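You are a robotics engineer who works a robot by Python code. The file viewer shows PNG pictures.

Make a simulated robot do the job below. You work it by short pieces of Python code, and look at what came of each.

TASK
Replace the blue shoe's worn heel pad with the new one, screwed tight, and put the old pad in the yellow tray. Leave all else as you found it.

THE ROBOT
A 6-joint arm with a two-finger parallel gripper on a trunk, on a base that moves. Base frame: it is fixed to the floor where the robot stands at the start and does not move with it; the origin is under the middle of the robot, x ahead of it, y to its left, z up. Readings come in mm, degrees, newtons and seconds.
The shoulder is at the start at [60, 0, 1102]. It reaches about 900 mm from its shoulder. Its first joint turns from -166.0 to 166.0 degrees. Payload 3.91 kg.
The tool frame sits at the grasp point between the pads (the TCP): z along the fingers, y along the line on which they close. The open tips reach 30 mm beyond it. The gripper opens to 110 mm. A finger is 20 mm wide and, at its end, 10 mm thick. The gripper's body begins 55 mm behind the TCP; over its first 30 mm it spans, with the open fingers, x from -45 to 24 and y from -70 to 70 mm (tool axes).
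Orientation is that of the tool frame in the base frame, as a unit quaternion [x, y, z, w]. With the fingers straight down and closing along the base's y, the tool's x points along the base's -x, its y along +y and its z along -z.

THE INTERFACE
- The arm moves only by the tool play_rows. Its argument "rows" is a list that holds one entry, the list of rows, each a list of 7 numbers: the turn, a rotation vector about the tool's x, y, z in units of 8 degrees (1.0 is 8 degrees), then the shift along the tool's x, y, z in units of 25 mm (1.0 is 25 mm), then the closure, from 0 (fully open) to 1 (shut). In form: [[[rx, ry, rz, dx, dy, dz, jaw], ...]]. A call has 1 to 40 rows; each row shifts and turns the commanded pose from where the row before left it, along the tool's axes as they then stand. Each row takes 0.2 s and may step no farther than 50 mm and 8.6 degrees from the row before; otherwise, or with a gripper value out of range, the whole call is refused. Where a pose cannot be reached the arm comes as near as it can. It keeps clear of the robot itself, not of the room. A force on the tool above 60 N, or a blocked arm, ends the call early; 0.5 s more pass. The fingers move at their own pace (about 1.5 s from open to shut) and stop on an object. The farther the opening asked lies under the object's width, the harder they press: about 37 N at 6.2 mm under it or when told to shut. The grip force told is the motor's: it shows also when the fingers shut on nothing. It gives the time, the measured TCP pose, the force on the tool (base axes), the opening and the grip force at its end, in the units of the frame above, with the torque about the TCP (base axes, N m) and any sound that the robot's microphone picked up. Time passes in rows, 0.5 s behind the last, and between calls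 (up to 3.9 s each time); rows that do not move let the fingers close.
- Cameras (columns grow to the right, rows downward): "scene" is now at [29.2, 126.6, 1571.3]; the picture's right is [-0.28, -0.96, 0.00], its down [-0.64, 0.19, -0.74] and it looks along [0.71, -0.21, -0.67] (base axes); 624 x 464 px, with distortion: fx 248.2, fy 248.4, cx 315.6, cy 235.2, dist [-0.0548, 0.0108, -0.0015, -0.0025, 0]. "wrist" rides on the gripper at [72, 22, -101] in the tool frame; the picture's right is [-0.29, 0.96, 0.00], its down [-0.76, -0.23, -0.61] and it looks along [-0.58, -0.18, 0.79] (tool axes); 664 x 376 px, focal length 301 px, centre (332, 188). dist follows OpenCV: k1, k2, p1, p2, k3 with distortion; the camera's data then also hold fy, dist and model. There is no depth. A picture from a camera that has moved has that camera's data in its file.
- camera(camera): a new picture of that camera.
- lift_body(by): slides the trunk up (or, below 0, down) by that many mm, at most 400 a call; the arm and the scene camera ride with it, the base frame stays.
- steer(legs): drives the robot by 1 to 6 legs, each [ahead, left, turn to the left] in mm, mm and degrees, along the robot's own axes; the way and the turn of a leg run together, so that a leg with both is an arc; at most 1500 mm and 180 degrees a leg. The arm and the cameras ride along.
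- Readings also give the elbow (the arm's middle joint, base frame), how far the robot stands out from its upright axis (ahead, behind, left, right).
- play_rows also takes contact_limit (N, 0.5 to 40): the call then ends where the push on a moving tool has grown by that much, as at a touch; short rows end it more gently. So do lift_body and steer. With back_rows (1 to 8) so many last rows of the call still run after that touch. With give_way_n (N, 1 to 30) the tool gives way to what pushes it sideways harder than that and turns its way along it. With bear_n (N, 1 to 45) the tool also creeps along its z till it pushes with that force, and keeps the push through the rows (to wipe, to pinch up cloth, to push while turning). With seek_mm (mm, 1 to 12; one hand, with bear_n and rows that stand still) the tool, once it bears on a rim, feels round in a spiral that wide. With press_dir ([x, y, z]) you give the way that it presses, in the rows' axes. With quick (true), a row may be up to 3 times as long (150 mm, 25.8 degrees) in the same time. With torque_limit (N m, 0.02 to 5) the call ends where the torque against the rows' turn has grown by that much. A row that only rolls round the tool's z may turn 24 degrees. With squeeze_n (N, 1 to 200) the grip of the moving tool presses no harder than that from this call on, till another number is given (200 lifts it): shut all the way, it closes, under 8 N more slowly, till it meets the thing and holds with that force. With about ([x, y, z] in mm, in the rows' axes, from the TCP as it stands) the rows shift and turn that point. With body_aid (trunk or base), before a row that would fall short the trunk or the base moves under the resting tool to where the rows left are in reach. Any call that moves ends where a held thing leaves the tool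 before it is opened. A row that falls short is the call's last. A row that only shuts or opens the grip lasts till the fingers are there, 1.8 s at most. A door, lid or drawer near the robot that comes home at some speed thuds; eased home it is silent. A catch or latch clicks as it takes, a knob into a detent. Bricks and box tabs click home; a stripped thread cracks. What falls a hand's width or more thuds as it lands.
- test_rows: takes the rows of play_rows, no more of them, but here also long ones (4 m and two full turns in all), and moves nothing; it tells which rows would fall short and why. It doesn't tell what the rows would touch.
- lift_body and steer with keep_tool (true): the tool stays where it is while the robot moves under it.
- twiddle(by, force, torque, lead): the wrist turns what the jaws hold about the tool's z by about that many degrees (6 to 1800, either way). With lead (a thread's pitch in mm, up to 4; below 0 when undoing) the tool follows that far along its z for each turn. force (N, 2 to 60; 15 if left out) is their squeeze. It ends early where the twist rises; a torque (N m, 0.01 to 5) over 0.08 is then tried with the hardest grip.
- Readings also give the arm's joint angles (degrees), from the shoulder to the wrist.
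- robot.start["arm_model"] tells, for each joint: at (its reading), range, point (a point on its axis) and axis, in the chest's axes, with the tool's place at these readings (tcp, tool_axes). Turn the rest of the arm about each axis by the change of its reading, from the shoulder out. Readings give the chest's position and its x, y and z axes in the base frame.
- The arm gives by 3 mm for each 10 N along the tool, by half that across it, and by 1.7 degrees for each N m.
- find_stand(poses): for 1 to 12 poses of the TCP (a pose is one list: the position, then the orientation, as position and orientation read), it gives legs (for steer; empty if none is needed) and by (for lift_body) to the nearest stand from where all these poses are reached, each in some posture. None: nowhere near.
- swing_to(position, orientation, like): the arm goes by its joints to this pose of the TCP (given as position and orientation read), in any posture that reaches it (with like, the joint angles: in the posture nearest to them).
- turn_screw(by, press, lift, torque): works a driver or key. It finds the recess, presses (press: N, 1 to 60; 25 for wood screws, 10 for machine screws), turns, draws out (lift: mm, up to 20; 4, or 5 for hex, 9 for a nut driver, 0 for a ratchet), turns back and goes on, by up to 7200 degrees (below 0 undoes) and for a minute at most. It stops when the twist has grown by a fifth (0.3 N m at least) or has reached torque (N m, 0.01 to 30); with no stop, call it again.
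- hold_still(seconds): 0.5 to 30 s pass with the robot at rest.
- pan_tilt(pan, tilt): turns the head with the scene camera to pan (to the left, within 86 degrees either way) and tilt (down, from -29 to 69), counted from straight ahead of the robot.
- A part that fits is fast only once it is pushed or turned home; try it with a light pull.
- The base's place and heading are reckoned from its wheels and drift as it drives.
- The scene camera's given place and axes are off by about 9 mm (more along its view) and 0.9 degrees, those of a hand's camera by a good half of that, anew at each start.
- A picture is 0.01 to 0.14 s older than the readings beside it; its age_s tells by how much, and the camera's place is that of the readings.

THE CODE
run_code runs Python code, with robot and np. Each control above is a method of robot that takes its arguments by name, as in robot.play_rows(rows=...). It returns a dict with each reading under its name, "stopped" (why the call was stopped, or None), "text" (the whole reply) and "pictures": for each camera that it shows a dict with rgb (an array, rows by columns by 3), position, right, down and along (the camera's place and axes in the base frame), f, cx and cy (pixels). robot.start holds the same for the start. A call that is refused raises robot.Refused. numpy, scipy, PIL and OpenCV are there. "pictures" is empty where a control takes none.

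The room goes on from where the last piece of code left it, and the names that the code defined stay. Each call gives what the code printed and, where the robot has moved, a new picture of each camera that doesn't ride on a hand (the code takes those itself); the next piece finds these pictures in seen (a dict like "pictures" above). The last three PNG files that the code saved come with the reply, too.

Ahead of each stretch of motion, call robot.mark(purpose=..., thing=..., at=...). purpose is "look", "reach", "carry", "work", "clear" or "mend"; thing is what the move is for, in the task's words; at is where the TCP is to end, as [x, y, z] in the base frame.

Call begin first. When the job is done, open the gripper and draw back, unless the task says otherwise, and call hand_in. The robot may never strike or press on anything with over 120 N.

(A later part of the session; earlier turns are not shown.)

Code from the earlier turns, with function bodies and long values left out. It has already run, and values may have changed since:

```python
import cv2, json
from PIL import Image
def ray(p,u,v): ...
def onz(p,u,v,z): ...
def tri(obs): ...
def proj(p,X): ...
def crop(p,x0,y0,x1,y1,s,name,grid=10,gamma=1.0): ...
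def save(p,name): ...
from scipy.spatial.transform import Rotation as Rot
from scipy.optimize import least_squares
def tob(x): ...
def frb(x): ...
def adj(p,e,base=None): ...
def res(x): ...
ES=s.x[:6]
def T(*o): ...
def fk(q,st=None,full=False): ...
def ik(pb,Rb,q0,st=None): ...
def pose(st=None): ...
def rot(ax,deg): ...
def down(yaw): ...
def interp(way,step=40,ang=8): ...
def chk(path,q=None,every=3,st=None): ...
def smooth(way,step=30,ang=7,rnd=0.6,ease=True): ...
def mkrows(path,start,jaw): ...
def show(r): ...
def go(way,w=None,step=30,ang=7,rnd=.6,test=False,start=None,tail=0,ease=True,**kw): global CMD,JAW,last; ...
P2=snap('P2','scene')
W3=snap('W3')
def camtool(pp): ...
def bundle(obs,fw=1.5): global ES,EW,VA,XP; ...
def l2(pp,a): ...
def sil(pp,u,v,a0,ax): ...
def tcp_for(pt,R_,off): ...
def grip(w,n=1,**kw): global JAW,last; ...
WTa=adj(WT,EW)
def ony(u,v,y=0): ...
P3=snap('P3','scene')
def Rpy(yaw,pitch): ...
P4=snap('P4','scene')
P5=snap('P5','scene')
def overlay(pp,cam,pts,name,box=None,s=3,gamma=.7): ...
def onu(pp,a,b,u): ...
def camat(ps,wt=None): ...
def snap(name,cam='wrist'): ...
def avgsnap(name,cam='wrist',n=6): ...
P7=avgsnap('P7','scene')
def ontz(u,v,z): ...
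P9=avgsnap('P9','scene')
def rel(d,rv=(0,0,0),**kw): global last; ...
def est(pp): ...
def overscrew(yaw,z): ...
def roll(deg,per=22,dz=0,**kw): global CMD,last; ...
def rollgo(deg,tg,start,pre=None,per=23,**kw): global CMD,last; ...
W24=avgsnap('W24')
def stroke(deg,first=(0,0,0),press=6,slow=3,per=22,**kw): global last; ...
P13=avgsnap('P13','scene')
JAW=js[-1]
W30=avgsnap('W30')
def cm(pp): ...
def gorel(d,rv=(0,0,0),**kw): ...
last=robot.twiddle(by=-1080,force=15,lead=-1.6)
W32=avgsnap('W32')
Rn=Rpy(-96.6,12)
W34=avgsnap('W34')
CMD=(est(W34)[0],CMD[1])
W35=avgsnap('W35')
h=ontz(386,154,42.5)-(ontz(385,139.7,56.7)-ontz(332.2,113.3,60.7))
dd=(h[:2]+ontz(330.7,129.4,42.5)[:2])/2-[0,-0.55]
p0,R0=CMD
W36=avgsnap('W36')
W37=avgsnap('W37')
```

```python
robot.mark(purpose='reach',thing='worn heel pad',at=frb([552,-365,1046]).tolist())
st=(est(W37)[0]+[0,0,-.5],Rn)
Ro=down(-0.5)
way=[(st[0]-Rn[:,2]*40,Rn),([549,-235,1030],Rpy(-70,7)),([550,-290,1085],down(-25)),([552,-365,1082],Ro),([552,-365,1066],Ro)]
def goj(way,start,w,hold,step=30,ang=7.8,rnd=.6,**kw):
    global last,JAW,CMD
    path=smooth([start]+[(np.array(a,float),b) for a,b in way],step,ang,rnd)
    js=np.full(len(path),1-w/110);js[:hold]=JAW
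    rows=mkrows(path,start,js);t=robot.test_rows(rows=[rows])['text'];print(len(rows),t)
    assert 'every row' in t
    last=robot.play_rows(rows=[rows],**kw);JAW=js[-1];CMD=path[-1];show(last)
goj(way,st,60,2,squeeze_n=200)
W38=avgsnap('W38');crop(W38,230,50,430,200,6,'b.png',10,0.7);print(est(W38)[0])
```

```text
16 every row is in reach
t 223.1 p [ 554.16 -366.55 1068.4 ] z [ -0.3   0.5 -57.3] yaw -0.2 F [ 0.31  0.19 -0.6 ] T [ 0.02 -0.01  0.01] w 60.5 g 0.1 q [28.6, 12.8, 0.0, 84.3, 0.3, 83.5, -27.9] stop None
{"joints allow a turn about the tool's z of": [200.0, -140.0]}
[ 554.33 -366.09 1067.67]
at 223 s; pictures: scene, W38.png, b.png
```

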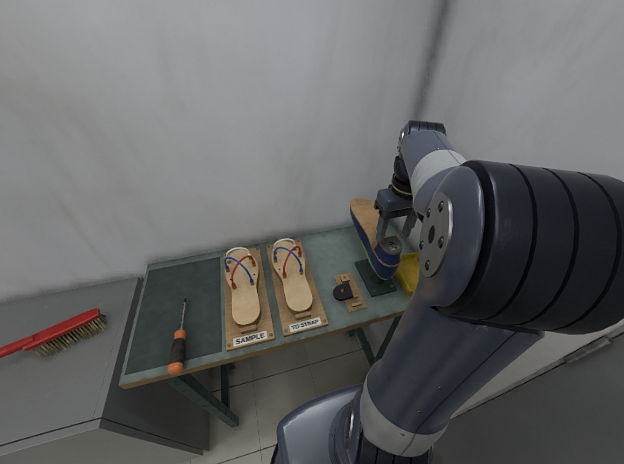

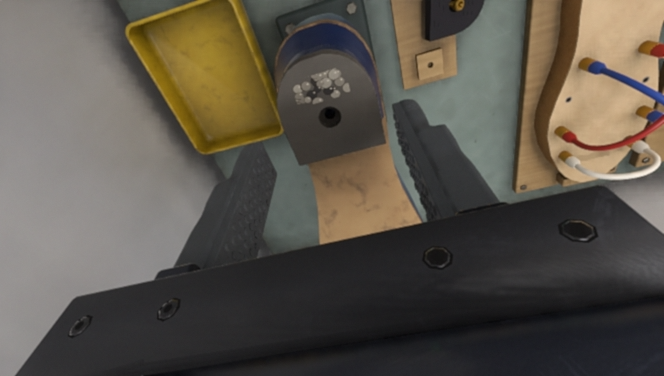

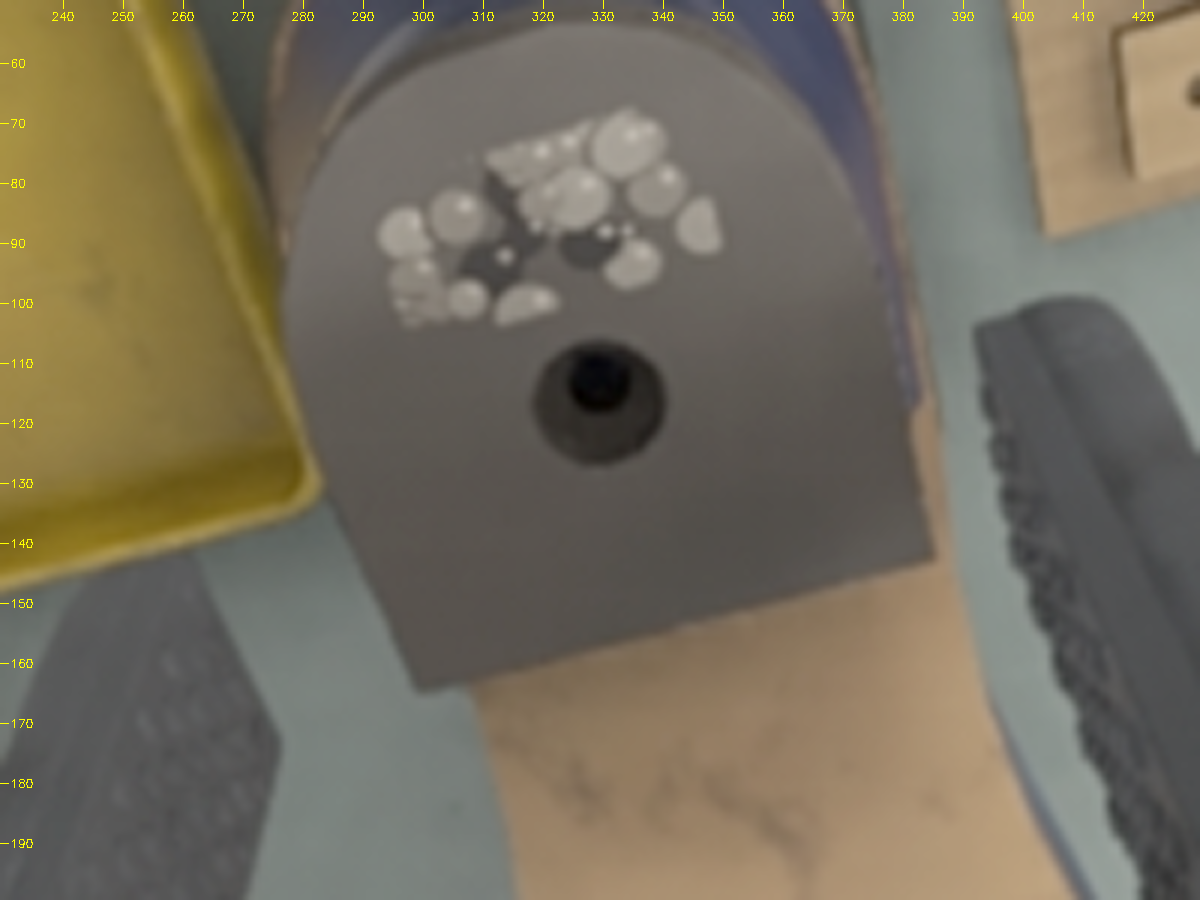

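```python
zt=est(W38)[0][2]-1022.4
c1,c2,hh=ontz(385.5,142.5,zt),ontz(299,165.3,zt),ontz(329.4,116.6,zt);print(zt,c1,c2,hh,np.degrees(np.arctan2(c1[0]-c2[0],c1[1]-c2[1])))
for dz in (6,7,8,9):print(dz,proj(cm(W3),frb([571.1,-340.8,1022.4-dz]))-proj(cm(W3),frb([571.1,-340.8,1022.4])))
CMD=(est(W38)[0],est(W38)[1])
tg=CMD[0]+CMD[1]@[hh[0]-4,hh[1],zt];tg[2]=1046
go([(tg,down(-0.5))],start=CMD,step=5,contact_limit=4)
W39=avgsnap('W39');crop(W39,230,50,430,200,6,'b.png',10,0.7);print(est(W39)[0])
P15=avgsnap('P15','scene');crop(P15,365,215,415,265,16,'a.png',5,0.7)
```

```text
45.26701653147131 [-16.78  25.1   45.27] [-16.85 -23.21  45.27] [ 5.63  1.25 45.27] 0.0850813190409109
6 [ 0.45 -5.65]
7 [ 0.52 -6.57]
8 [ 0.59 -7.48]
9 [ 0.67 -8.39]
t 224.8 p [ 551.64 -363.18 1045.1 ] z [  0.1  -0.2 -57.3] yaw -0.7 F [ 0.71  0.11 -0.3 ] T [-0.01  0.03 -0.01] w 60.5 g 0.0 q [28.0, 12.8, 0.0, 88.1, -0.2, 78.9, -26.7] stop None
{"joints allow a turn about the tool's z of": [200.0, -140.0]}
  err [-0.77  1.27 -0.9 ] [-0.25 -0.06 -0.17]
[ 552.91 -362.99 1045.85]
at 225 s; pictures: scene, b.png, P15.png, a.png
```

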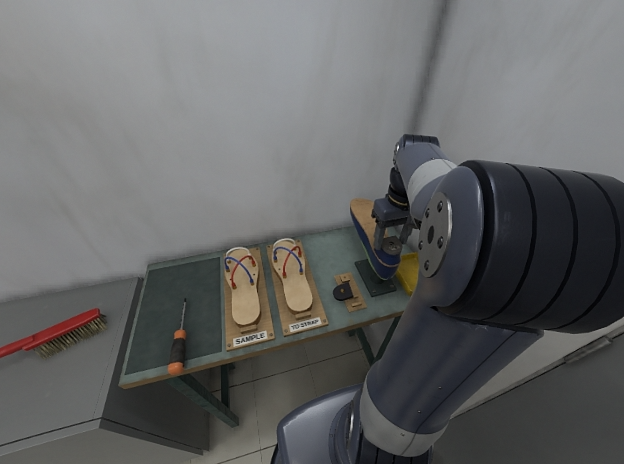

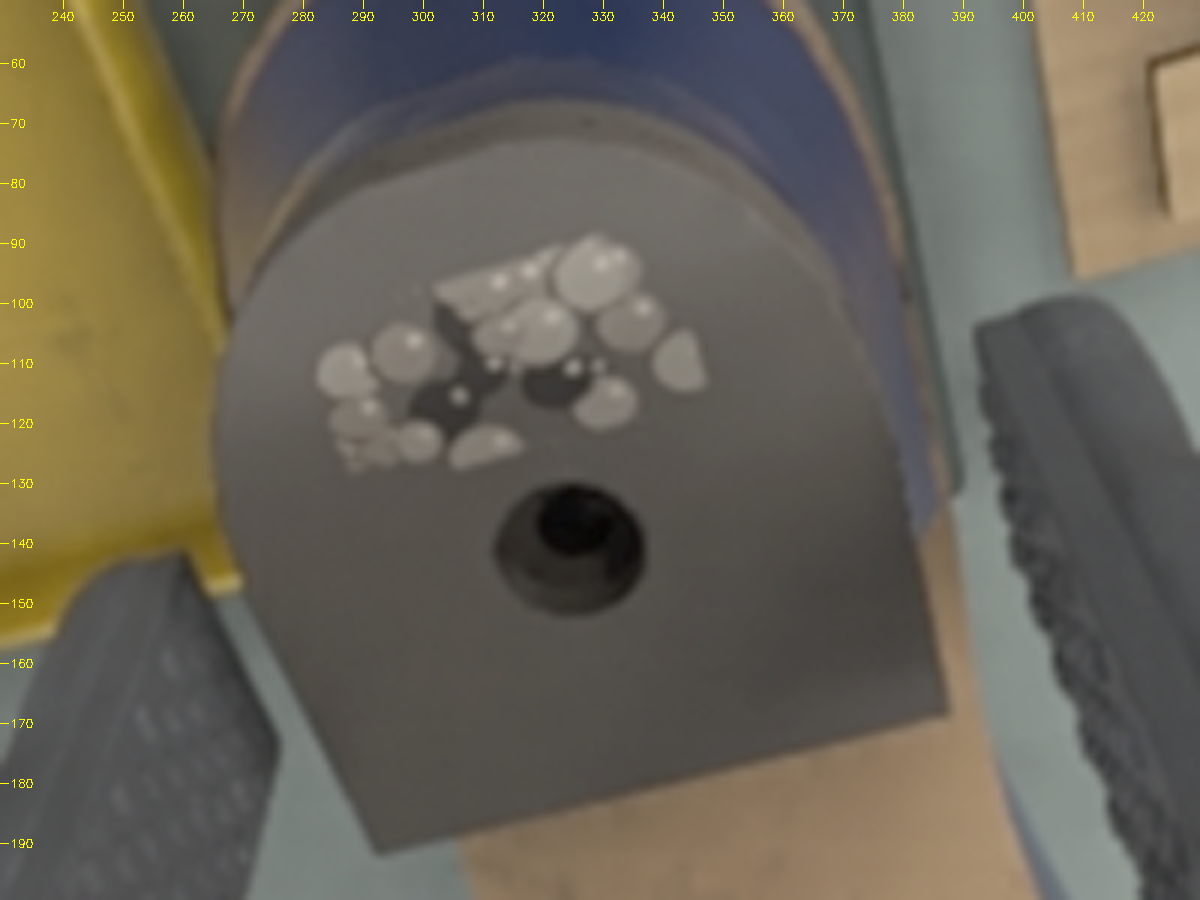

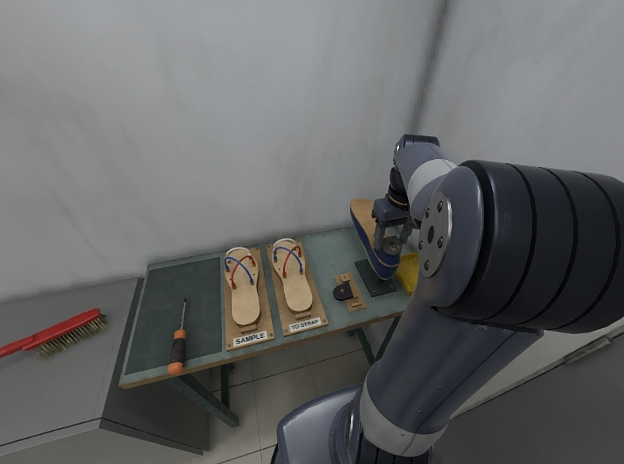

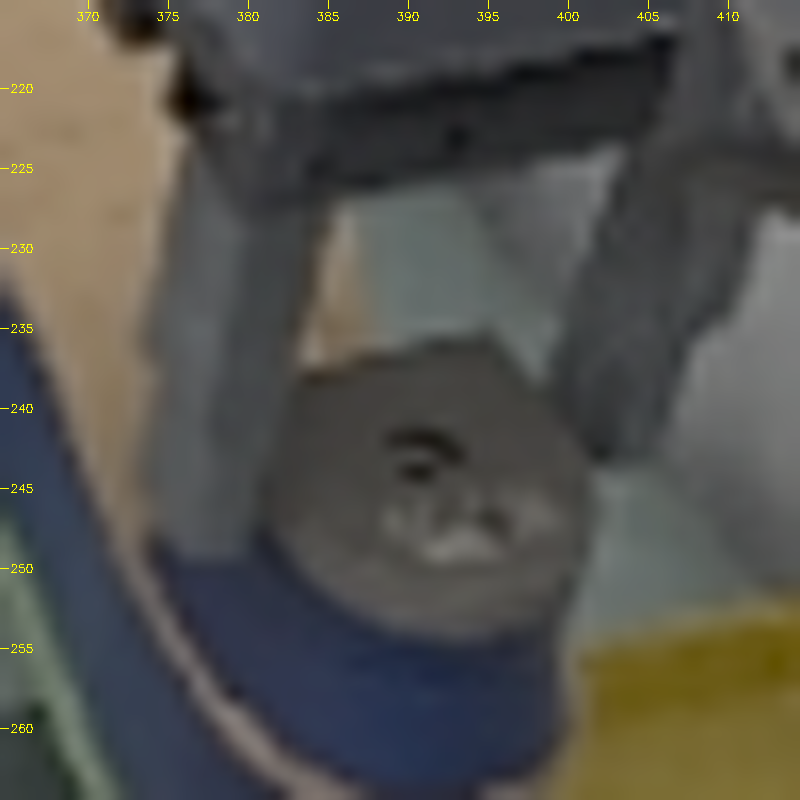

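```python
zt=est(W39)[0][2]-1022.4
c1,c2,hh=ontz(388,168.6,zt),ontz(292.7,192.4,zt),ontz(324.5,141,zt);print(zt,c1,c2,hh)
gorel([0,(c1[1]+c2[1])/2-0.2,1],w=0,tail=3)
W40=avgsnap('W40');crop(W40,230,50,430,200,6,'a.png',10,0.7);PADSEAT=est(W40);print(PADSEAT[0])
robot.mark(purpose='carry',thing='old pad to the yellow tray',at=frb([548,-480,886]).tolist())
gorel([0,0,-24],step=5,contact_limit=25)
W41=avgsnap('W41');crop(W41,230,20,430,200,6,'b.png',10,0.7)
P16=avgsnap('P16','scene');crop(P16,365,215,415,265,16,'c.png',5,0.7)
```

```text
23.4536613710967 [-17.97  22.81  23.45] [-18.14 -25.16  23.45] [ 4.67 -1.29 23.45]
t 225.7 p [ 551.22 -364.31 1045.5 ] z [  0.1  -0.2 -57.3] yaw -0.7 F [2.31 1.91 3.  ] T [ 0.05  0.01 -0.04] w 49.0 g 37.1 q [28.3, 12.8, 0.0, 88.3, -0.2, 78.7, -27.1] stop None
{'mean force': [1.27, 2.78, 3.15], "joints allow a turn about the tool's z of": [200.0, -140.0]}
  err [-1.17  1.51  0.5 ] [-0.25 -0.06 -0.17]
[ 551.78 -364.15 1044.99]
t 227.4 p [ 551.5  -364.66 1067.1 ] z [  0.1  -0.2 -57.3] yaw -0.7 F [-0.28  0.35 -0.5 ] T [-0.01 -0.    0.01] w 49.0 g 36.9 q [28.5, 11.9, 0.0, 85.4, -0.2, 82.5, -27.3] stop None
{"joints allow a turn about the tool's z of": [200.0, -140.0]}
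  err [-0.89  1.16 -1.9 ] [-0.25 -0.06 -0.17]
at 227 s; pictures: scene, b.png, P16.png, c.png
```

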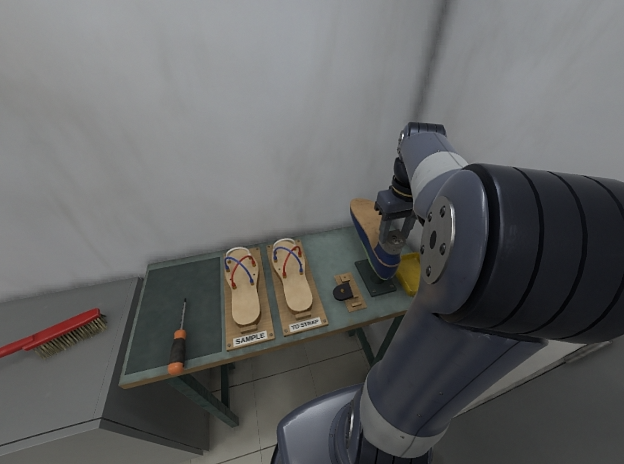

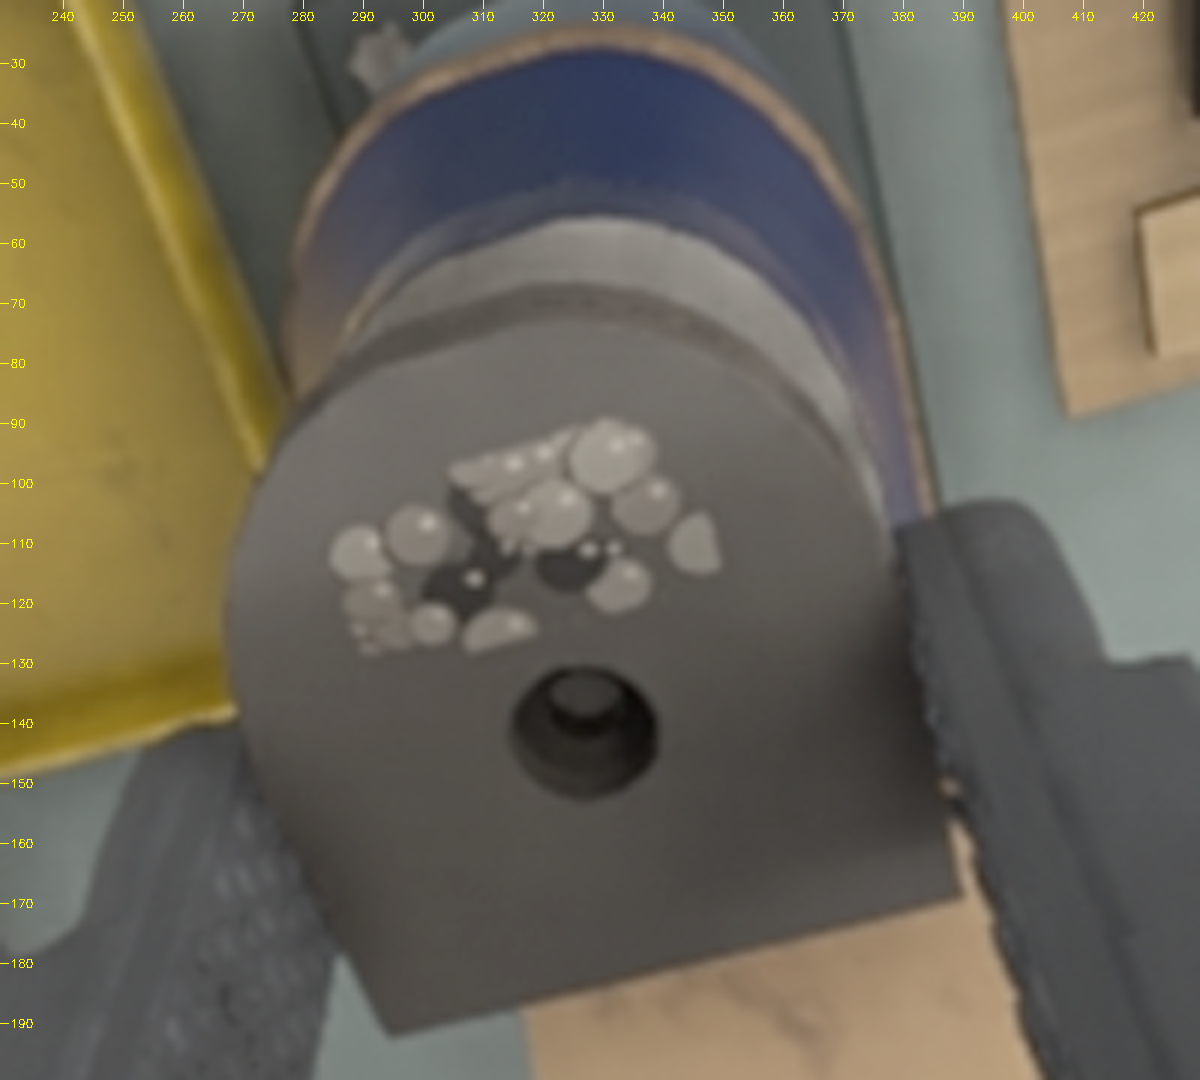

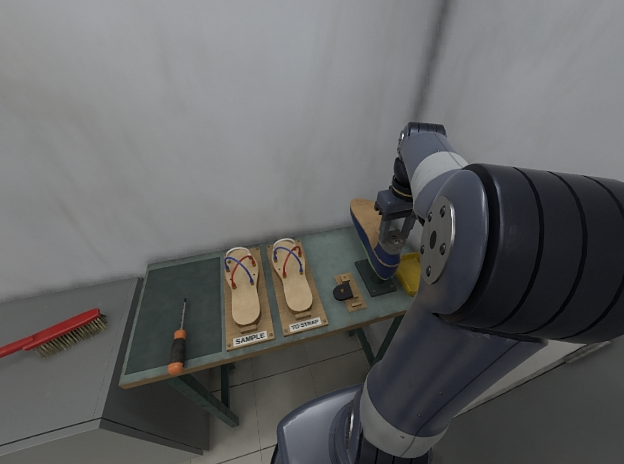

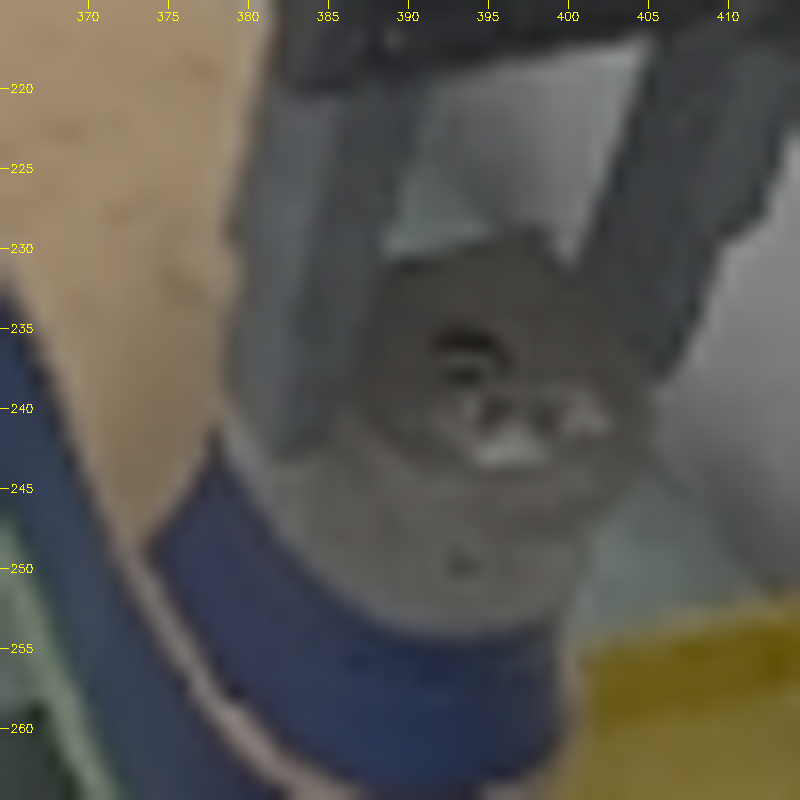

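```python
save(W39,'a.png')
ims=[cv2.resize((255*(np.asarray(pp['rgb'])[y0:y0+90,x0:x0+70]/255.)**.55).astype(np.uint8),None,fx=5,fy=5,interpolation=cv2.INTER_CUBIC) for pp,x0,y0 in [(P2,435,190),(P7,375,90),(P9,375,100),(P13,375,85),(P15,360,170),(P3,285,175)]]
Image.fromarray(np.concatenate([np.concatenate(ims[:3],1),np.concatenate(ims[3:],1)],0)).save('b.png')
crop(W32,0,0,460,200,3,'c.png',20,.7)
```

```text
at 227 s; pictures: a.png, b.png, c.png
```

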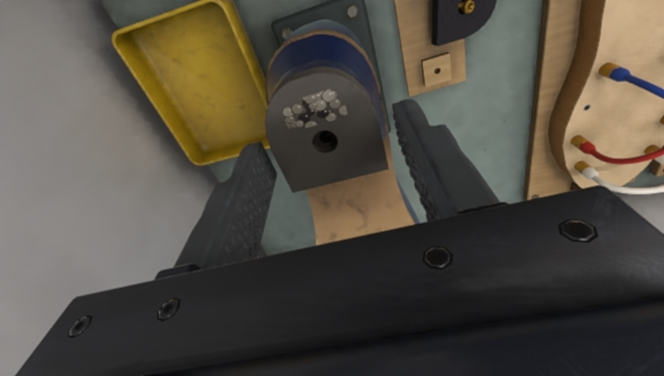

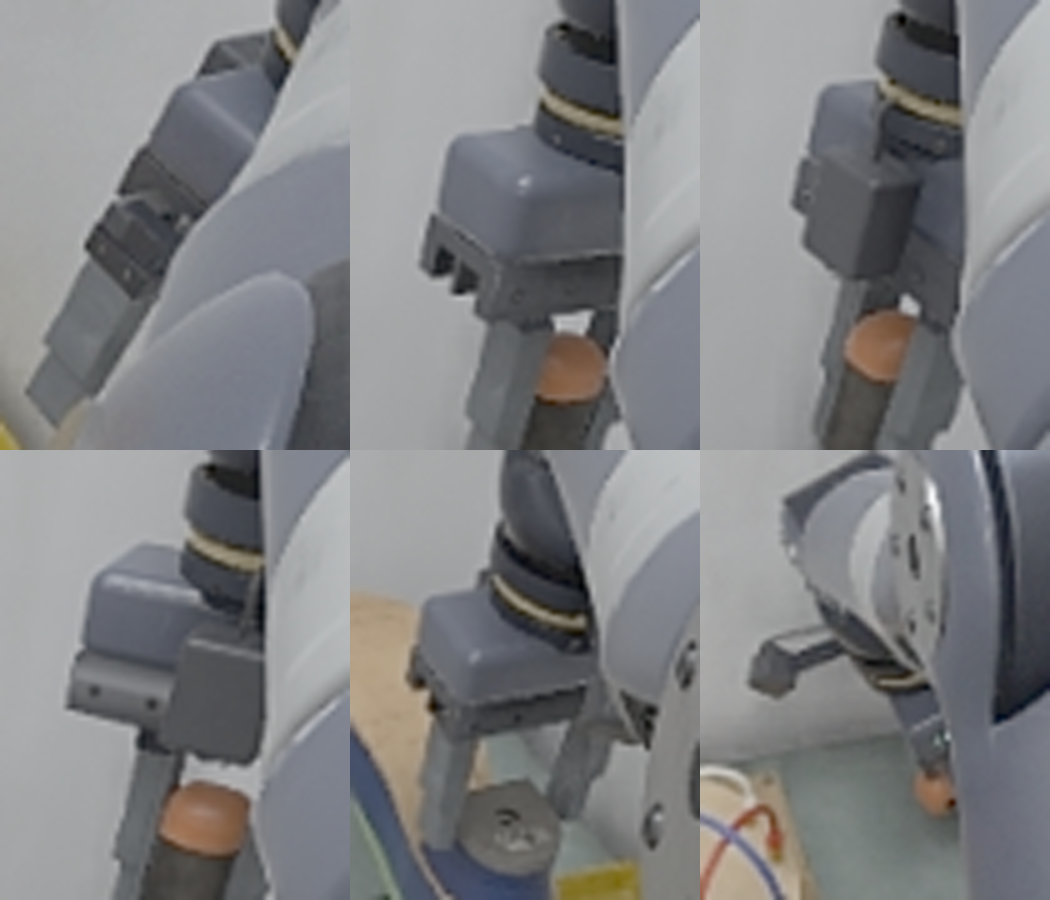

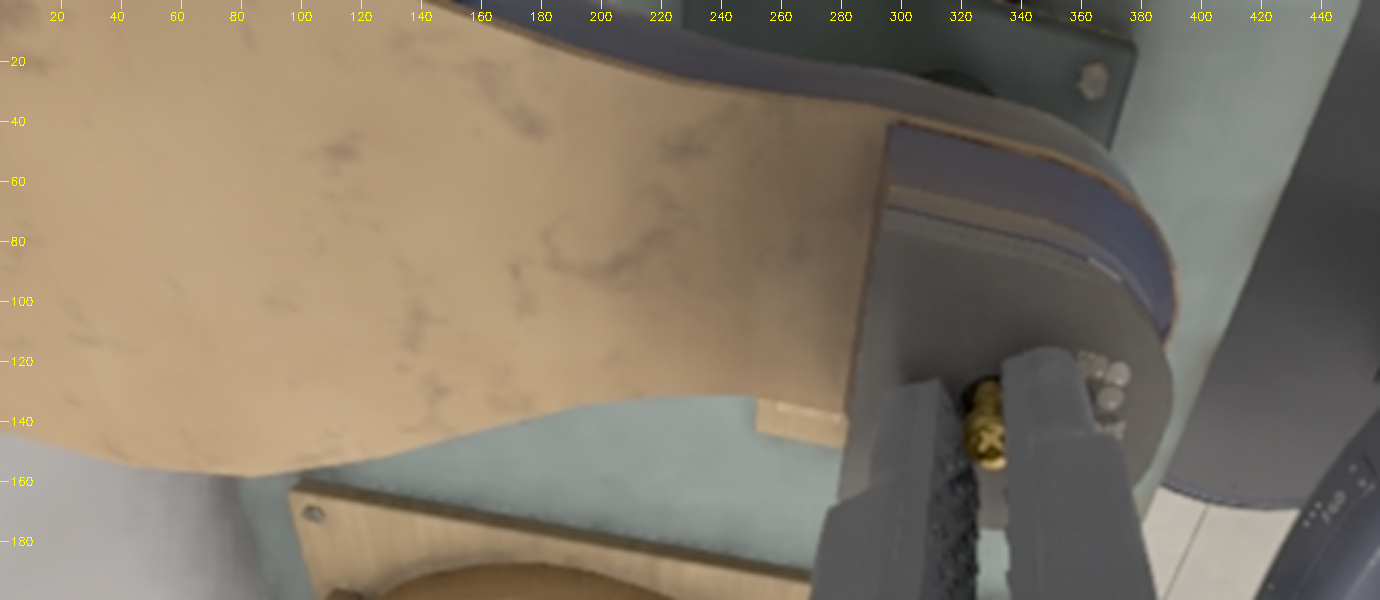

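```python
def toolcam(pp):
    c=adj(pp,ES);p_,R_=pose(pp['st']);q=dict(c)
    q['position']=R_.T@(tob(c['position'])-p_)
    for k in('right','down','along'):q[k]=R_.T@tob(c[k])
    return q
print('cam body',tri([(toolcam(P3),299,218.5),(toolcam(P4),82,361.5),(toolcam(P5),119,280)]))
C39,C24,C32,C38=cm(W39),cm(W24),cm(W32),cm(W38)
print('tray',T((C39,113,36),(VA['W2'],281,136),(C24,457,68)),T((C39,196,165),(VA['W2'],309,207)),T((C38,283,134),(VA['W2'],370,194)),T((C24,380,74),(VA['W2'],353,118)))
print('bench right edge',[tob(onz(C39,*a,851)).round() for a in [(105,10),(215,178)]],tob(onz(C24,450,82,851)))
print('welt',T((C32,296,40),(C24,358,16)),T((cm(W30),384,60),(C24,295,23)))
print([tob(onz(C32,*a,985)).round() for a in [(296,37),(330,45),(360,56),(380,72),(392,95)]])
print([tob(onz(C39,*a,985)).round() for a in [(267,80),(280,47),(322,31),(360,46),(378,80)]])
print([tob(onz(C39,*a,950)).round() for a in [(290,35),(322,19),(350,30)]],[tob(onz(C32,*a,950)).round() for a in [(296,24),(345,36),(370,52)]])
```

```text
cam body (array([  82.15,   15.35, -118.32]), [7.44, 3.88, 5.31])
tray (array([ 483.53, -524.1 ,  879.75]), [3.19, 1.41, 4.21]) (array([ 609.84, -528.34,  877.35]), [0.41, 0.41]) (array([ 613.8 , -434.5 ,  875.47]), [0.57, 0.57]) (array([ 485.71, -427.57,  881.02]), [1.57, 1.57])
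bench right edge [array([ 465., -532.,  851.]), array([ 644., -536.,  851.])] [ 453.36 -531.66  851.  ]
welt (array([ 573.25, -394.14,  987.64]), [0.61, 0.61]) (array([ 573.06, -336.17,  984.78]), [0.12, 0.12])
[array([ 574., -395.,  985.]), array([ 556., -396.,  985.]), array([ 539., -394.,  985.]), array([ 526., -388.,  985.]), array([ 515., -378.,  985.])]
[array([ 526., -388.,  985.]), array([ 513., -376.,  985.]), array([ 513., -354.,  985.]), array([ 524., -339.,  985.]), array([ 543., -334.,  985.])]
[array([ 515., -375.,  950.]), array([ 513., -355.,  950.]), array([ 523., -342.,  950.])] [array([ 577., -395.,  950.]), array([ 546., -395.,  950.]), array([ 529., -390.,  950.])]
at 227 s; pictures: none, as the robot has not moved
```

```python
import itertools
def boxpts(xs,ys,zs,n=5): return [(x,y,z,0) for x in np.linspace(*xs,3) for y in np.linspace(*ys,n) for z in np.linspace(*zs,5)]
HP=np.array(boxpts((-24,24),(-70,70),(-55,-125),13)+boxpts((-45,-24),(-26,26),(-55,-118))+[(0,0,-135,36),(0,0,-165,36),(0,0,-205,55),(82,23,-115,23),(60,15,-140,12),(80,22,-132,12)])
FP=np.array(boxpts((-10,10),(-38,38),(10,30),2)+boxpts((-10,10),(-43,43),(-55,10),2)+[(34,0,33,0),(26,18,33,0),(26,-18,33,0),(-18,24,33,0),(-18,-24,33,0)])
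def dshoe(X):
    hw=np.interp(X[:,0],[543,600,640,680,720,760],[31,31,40,48,42,15])
    d=np.hypot(X[:,0]-np.clip(X[:,0],543,760),X[:,1]+365)-hw
    dz=np.maximum(X[:,2]-1022,935-X[:,2])
    return np.where(dz>0,np.hypot(np.maximum(d,0),dz),d)
def clear(p_,R_):
    X=p_+HP[:,:3]@R_.T;F=p_+FP[:,:3]@R_.T
    lo=F[F[:,2]<885]
    tr=np.min([lo[:,0]-490,606-lo[:,0],lo[:,1]+521,-435-lo[:,1]]) if len(lo) else 99
    return min((dshoe(X)-HP[:,3]).min(),dshoe(F).min()),(X[:,1]+541-HP[:,3]).min(),tr
best=[]
for yaw,b,g_ in itertools.product(range(-100,-19,10),(0,8,16),(-5,0,5)):
    R_=rot('v',-b)@rot('u',-g_)@down(yaw)
    for u,v in itertools.product(range(522,545,4),range(-494,-468,3)):
        c=clear(np.array([u,v,897.]),R_);best.append((min(c[0],c[1],c[2]*3),yaw,b,g_,u,v,np.round(c,1)))
for bb in (0,8,16):
    for x in sorted([x for x in best if x[2]==bb],key=lambda x:-x[0])[:3]:print(x)
```

```text
(np.float64(2.8927111800842624), -50, 0, 0, 530, -473, array([2.9, 4.6, 4.5]))
(np.float64(1.6198006870868085), -50, 0, 0, 530, -476, array([4.6, 1.6, 4.5]))
(np.float64(1.387305193840291), -50, 0, 0, 526, -476, array([7.9, 1.6, 0.5]))
(np.float64(7.6198006870868085), -50, 8, 0, 534, -470, array([10.6,  7.6,  2.9]))
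(np.float64(7.6198006870868085), -50, 8, 0, 538, -470, array([8.1, 7.6, 2.9]))
(np.float64(7.221205370907171), -50, 8, 0, 530, -470, array([10.6,  7.6,  2.4]))
(np.float64(12.075909620980113), -60, 16, 0, 534, -473, array([12.1, 12.2,  6.2]))
(np.float64(10.450018504813727), -60, 16, 0, 534, -470, array([11. , 15.2,  3.5]))
(np.float64(9.215390309173472), -60, 16, 0, 534, -476, array([13.3,  9.2,  6.2]))
at 227 s; pictures: none, as the robot has not moved
```

```python
Rt=rot('v',-16)@down(-60);TR=np.array([534,-473,897.])
st=est(W41)
way=[([530,-410,1075],rot('v',-6)@down(-25)),(TR-Rt[:,2]*165+[0,4,0],Rt),(TR-Rt[:,2]*95+[0,2,0],Rt)]
path=smooth([st]+[(np.array(a,float),b) for a,b in way+[(TR,Rt)]],22,7.5)
print(np.array([clear(*x) for x in path]).round().T)
go(way,start=st,step=22,ang=7.5)
W42=avgsnap('W42');print(est(W42)[0]);crop(W42,160,0,460,220,4,'a.png',20,.7)
P17=avgsnap('P17','scene');crop(P17,365,215,455,305,10,'c.png',10,0.7)
```

```text
[[13. 15. 16. 17. 18. 19. 25. 37. 45. 46. 45. 39. 24. 20. 21. 15. 12.]
 [98. 82. 68. 56. 45. 35. 27. 21. 17. 16. 15. 14. 14. 13. 13. 12. 12.]
 [99. 99. 99. 99. 99. 99. 99. 99. 99. 99. 99. 99. 99. 99. 99.  6.  6.]]
t 230.5 p [ 508.26 -468.5   987.1 ] z [ 15.7  -0.1 -55.1] yaw -59.1 F [1.15 0.35 0.7 ] T [-0.01  0.03  0.  ] w 49.0 g 37.0 q [50.7, 14.9, 0.0, 97.6, 14.3, 57.9, 3.2] stop None
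{"joints allow a turn about the tool's z of": [170.0, -170.0]}
  err [ 0.45  2.5  -1.22] [-0.08  0.05 -0.07]
[ 508.38 -468.25  988.19]
at 230 s; pictures: scene, a.png, P17.png, c.png
```

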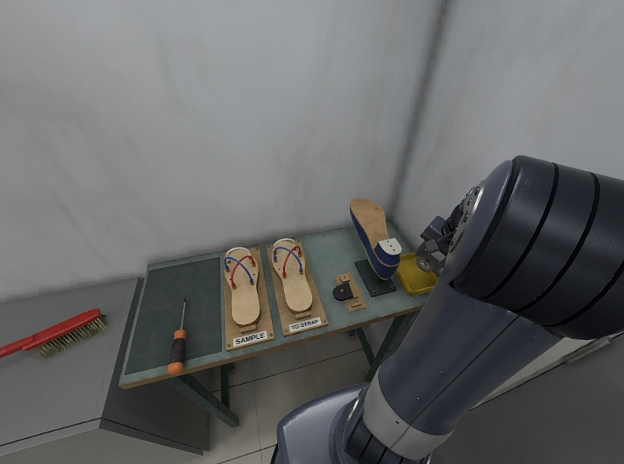

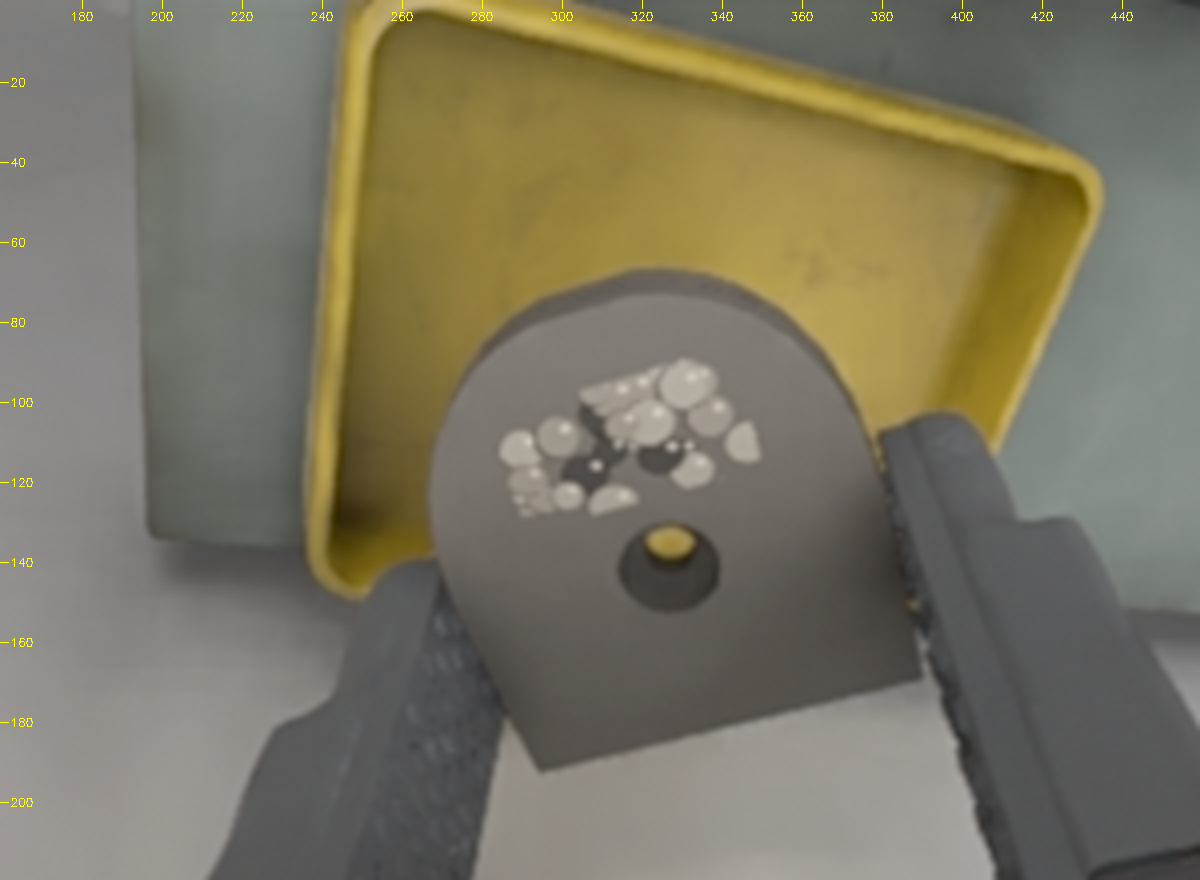

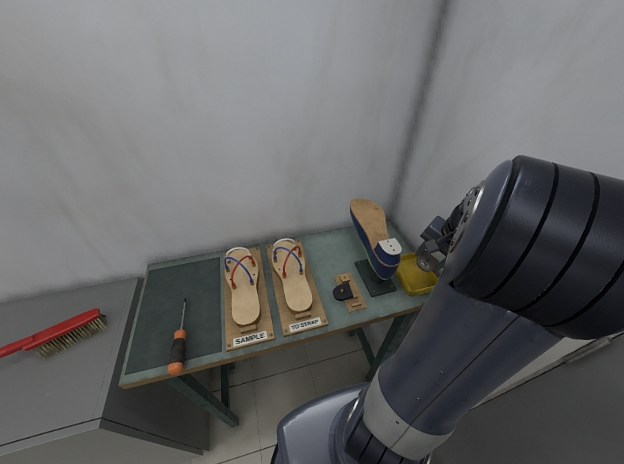

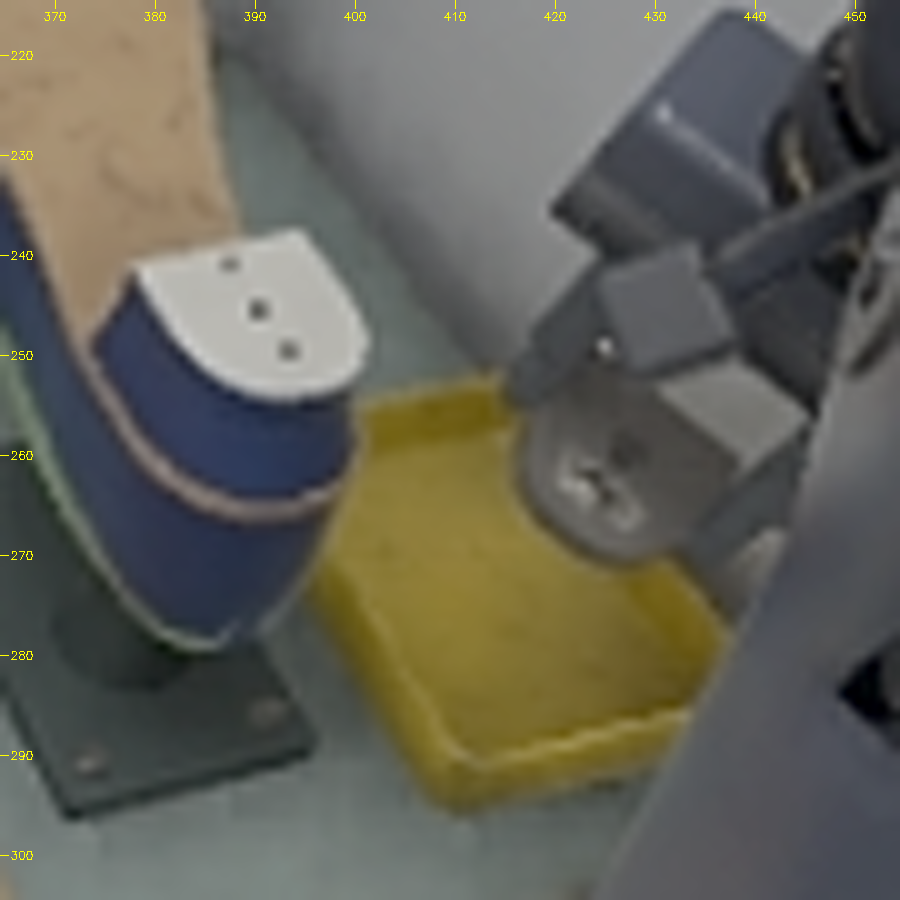

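```python
C42=cm(W42);print([tob(onz(C42,*a,878)).round() for a in [(254,10),(243,130),(428,45),(330,20)]])
go([(TR+Rt[:,2]*6+[1,-1.5,0],Rt)],start=CMD,step=5,contact_limit=3)
W43=avgsnap('W43');print(est(W43)[0])
```

```text
[array([ 486., -434.,  878.]), array([ 484., -510.,  878.]), array([ 604., -434.,  878.]), array([ 531., -431.,  878.])]
t 235.4 p [ 538.65 -474.72  892.1 ] z [ 15.7  -0.  -55.1] yaw -59.1 F [-0.31  0.04  1.2 ] T [-0.    0.02 -0.05] w 49.0 g 37.0 q [47.9, 27.4, 0.0, 100.4, 17.2, 42.6, 1.0] stop None
{"joints allow a turn about the tool's z of": [170.0, -170.0]}
  err [ 2.   -0.22  0.87] [-0.    0.13 -0.06]
[ 538.34 -474.78  892.42]
at 235 s; pictures: scene, W43.png
```

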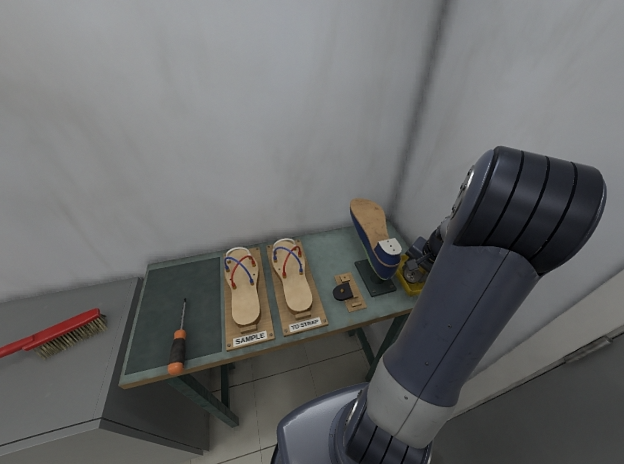

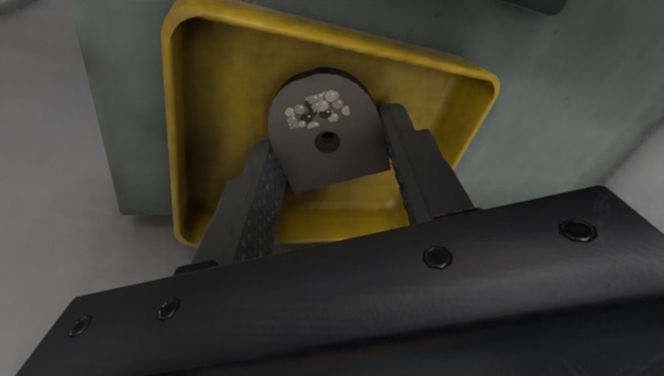

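```python
robot.mark(purpose='clear',thing='old pad',at=frb(TR-Rt[:,2]*175).tolist())
grip(58)
W44=snap('W44')
robot.mark(purpose='reach',thing='new heel pad',at=frb([547,-250,890]).tolist())
NH=np.array([546.3,-252.7,866.])
way=[(TR-Rt[:,2]*185+[0,3,0],Rt),([515,-380,1095],rot('v',-8)@down(-75)),([548,-245,1070],Rpy(-92,7)),(NH-Rn[:,2]*110,Rn),(NH-Rn[:,2]*52,Rn)]
st=(est(W43)[0],Rt)
path=smooth([st]+[(np.array(a,float),b) for a,b in way],30,7.5)
print(np.array([clear(*x) for x in path]).round().T[:2])
go(way,start=st,step=30,ang=7.5)
W45=avgsnap('W45');print(est(W45)[0]);crop(W45,240,40,440,200,6,'a.png',10,.5)
P18=avgsnap('P18','scene');crop(P18,365,215,455,305,10,'c.png',10,0.7)
```

```text
t 235.9 p [ 537.6  -475.33  892.3 ] z [ 15.6  -0.3 -55.1] yaw -59.1 F [0.61 0.6  2.5 ] T [-0.    0.13  0.  ] w 57.6 g 0.1 q [47.8, 27.2, 0.0, 100.4, 16.9, 42.7, 1.2] stop None
{'mean force': [0.01, 0.09, 2.62], "joints allow a turn about the tool's z of": [170.0, -170.0]}
[[ 13.  22.  22.  41.  46.  49.  51.  40.  34.  36.  37.  31.  31.  43.
   60.  68.  72.  71.  65.  60.  57.]
 [ 11.  12.  12.  13.  14.  15.  23.  44.  71.  98. 129. 161. 192. 223.
  249. 261. 267. 272. 272. 267. 264.]]
t 240.6 p [ 547.45 -240.4   917.8 ] z [ -1.3 -11.8 -56.1] yaw -96.3 F [ 0.33 -0.48  0.2 ] T [ 0.01 -0.04  0.01] w 57.7 g 0.0 q [2.1, 16.9, 0.0, 108.9, -14.3, 56.2, 103.0] stop None
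{"joints allow a turn about the tool's z of": [70.0, -270.0]}
  err [-0.09  1.56  0.94] [0.09 0.04 0.29]
[ 546.54 -239.38  918.01]
at 241 s; pictures: scene, a.png, P18.png, c.png
```

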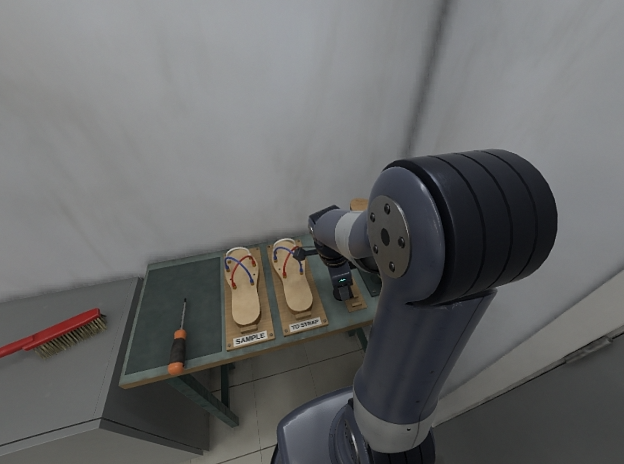

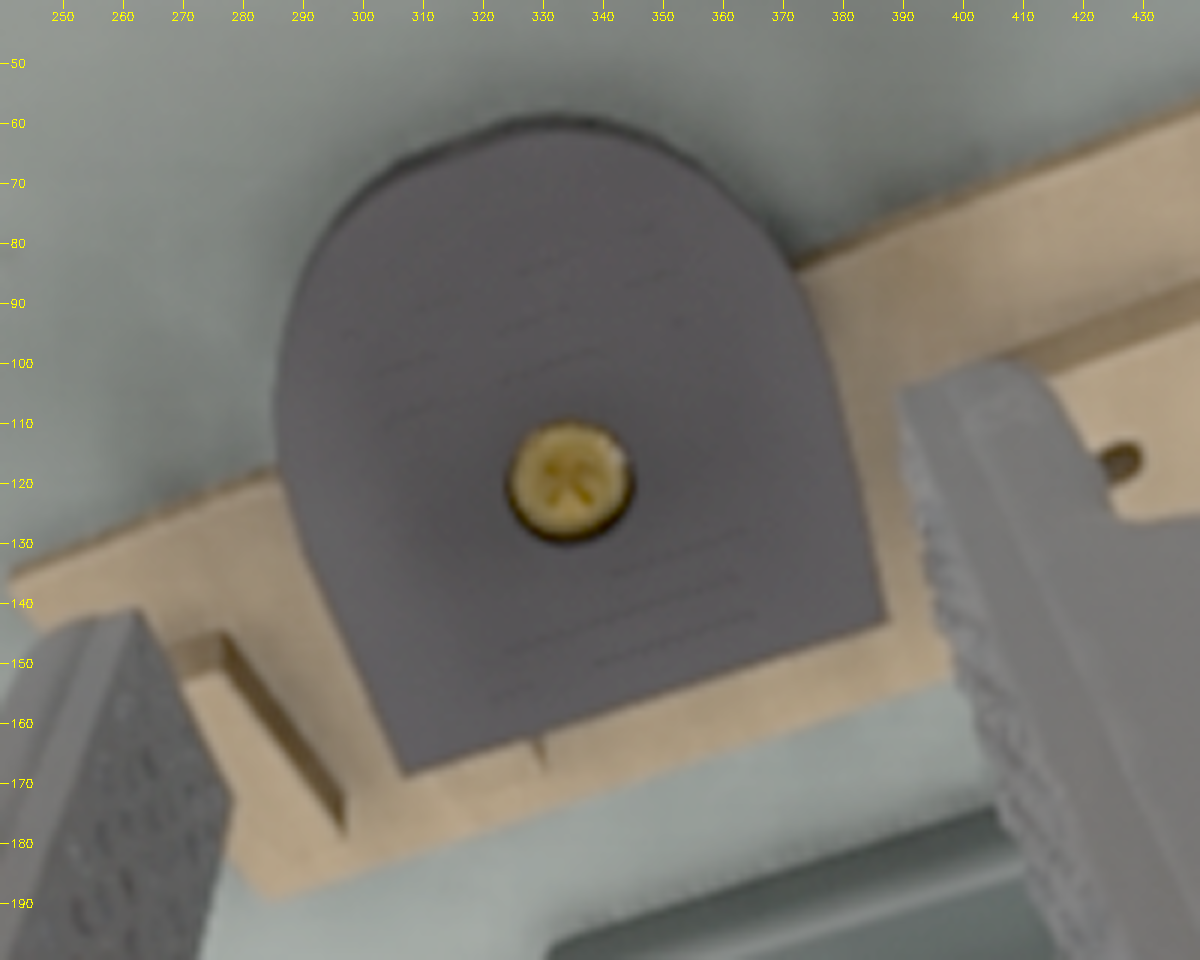

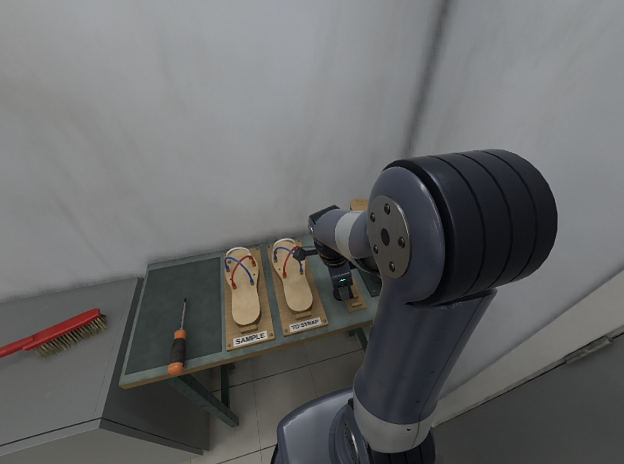

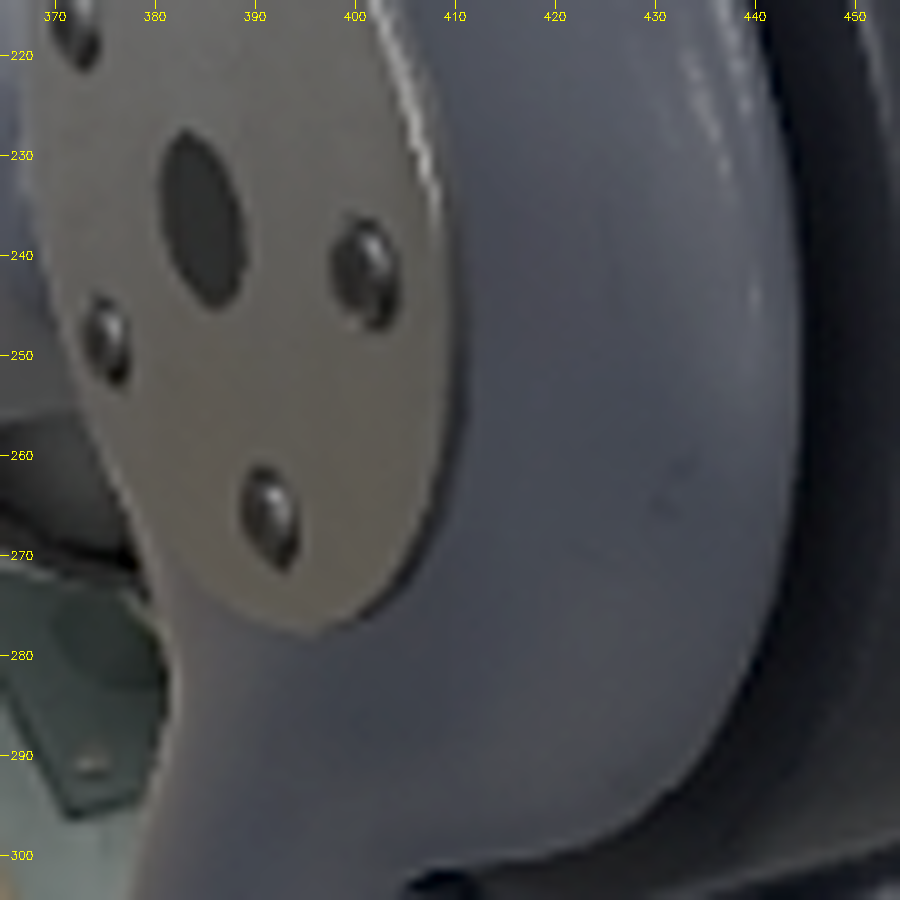

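```python
crop(W39,400,0,510,95,10,'b.png',5,.5);crop(W38,400,0,510,95,10,'c.png',5,.5)
zt=23.45;h0=ontz(324.5,141,zt)
oldpts=[(388,168.6),(383,140),(378,120),(371,102),(360,88),(345,77),(326,72.5),(305,77),(288,83),(275,95),(267,110),(265,128),(270,146),(281,168),(292.7,192.4)]
TPL=np.array([ontz(*a,zt)-h0 for a in oldpts]);print(TPL[:,:2].T)
from scipy.interpolate import CubicSpline
tt=np.r_[0,np.cumsum(np.linalg.norm(np.diff(TPL,axis=0),axis=1))];TD=CubicSpline(tt,TPL)(np.linspace(0,tt[-1],600))
def padfit(c1,c2,hole,edge,x0,extra=None):
    def f(x):
        R_=Rot.from_rotvec(np.radians(x[3:])).as_matrix();w=lambda P:x[:3]+P@R_.T
        o=list(proj(WTa,w(TPL[0]))-c1 if c1 else [])+list(proj(WTa,w(TPL[-1]))-c2 if c2 else [])+list(proj(WTa,x[:3])-hole if hole else [])
        D=w(TD)-WTa['position'];uv=np.c_[332+301.4*(D@WTa['right'])/(D@WTa['along']),188+301.4*(D@WTa['down'])/(D@WTa['along'])]
        for a in edge:
            i=min(np.argmin(((uv-a)**2).sum(1)),len(uv)-2);t=uv[i+1]-uv[i];t/=np.linalg.norm(t);dd=np.array(a)-uv[i];o.append(t[0]*dd[1]-t[1]*dd[0])
        if extra:o+=list(extra(w))
        return np.array(o)
    s=least_squares(f,x0,diff_step=None);cov=np.linalg.inv(s.jac.T@s.jac)*.4**2
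    print(s.x,'+-',np.sqrt(np.diag(cov)),'rms',np.sqrt(np.mean(s.fun**2)));return s.x
x=padfit((387.8,143),(306.8,169.3),(334.4,119.7),[(383,120),(378.5,100),(371,83),(360,71),(346,63.2),(331,61.5),(314,65.5),(300,73.5),(290.5,86),(285,106),(288,125),(297,147)],[0,2,52,0,0,0])
```

```text
[[-22.64  -7.05   2.89  11.42  18.25  24.07  27.8   28.54  28.3   25.39
   20.55  13.37   4.7   -7.6  -22.8 ]
 [ 24.1   24.73  24.52  23.37  20.45  15.94   9.46   1.24  -5.85 -12.57
  -18.21 -22.38 -23.91 -23.79 -23.87]]
[-0.55  1.92 53.54  4.   -3.47 -1.24] +- [0.18 0.09 0.5  0.79 0.93 0.31] rms 0.4216331606833609
at 241 s; pictures: b.png, c.png
```

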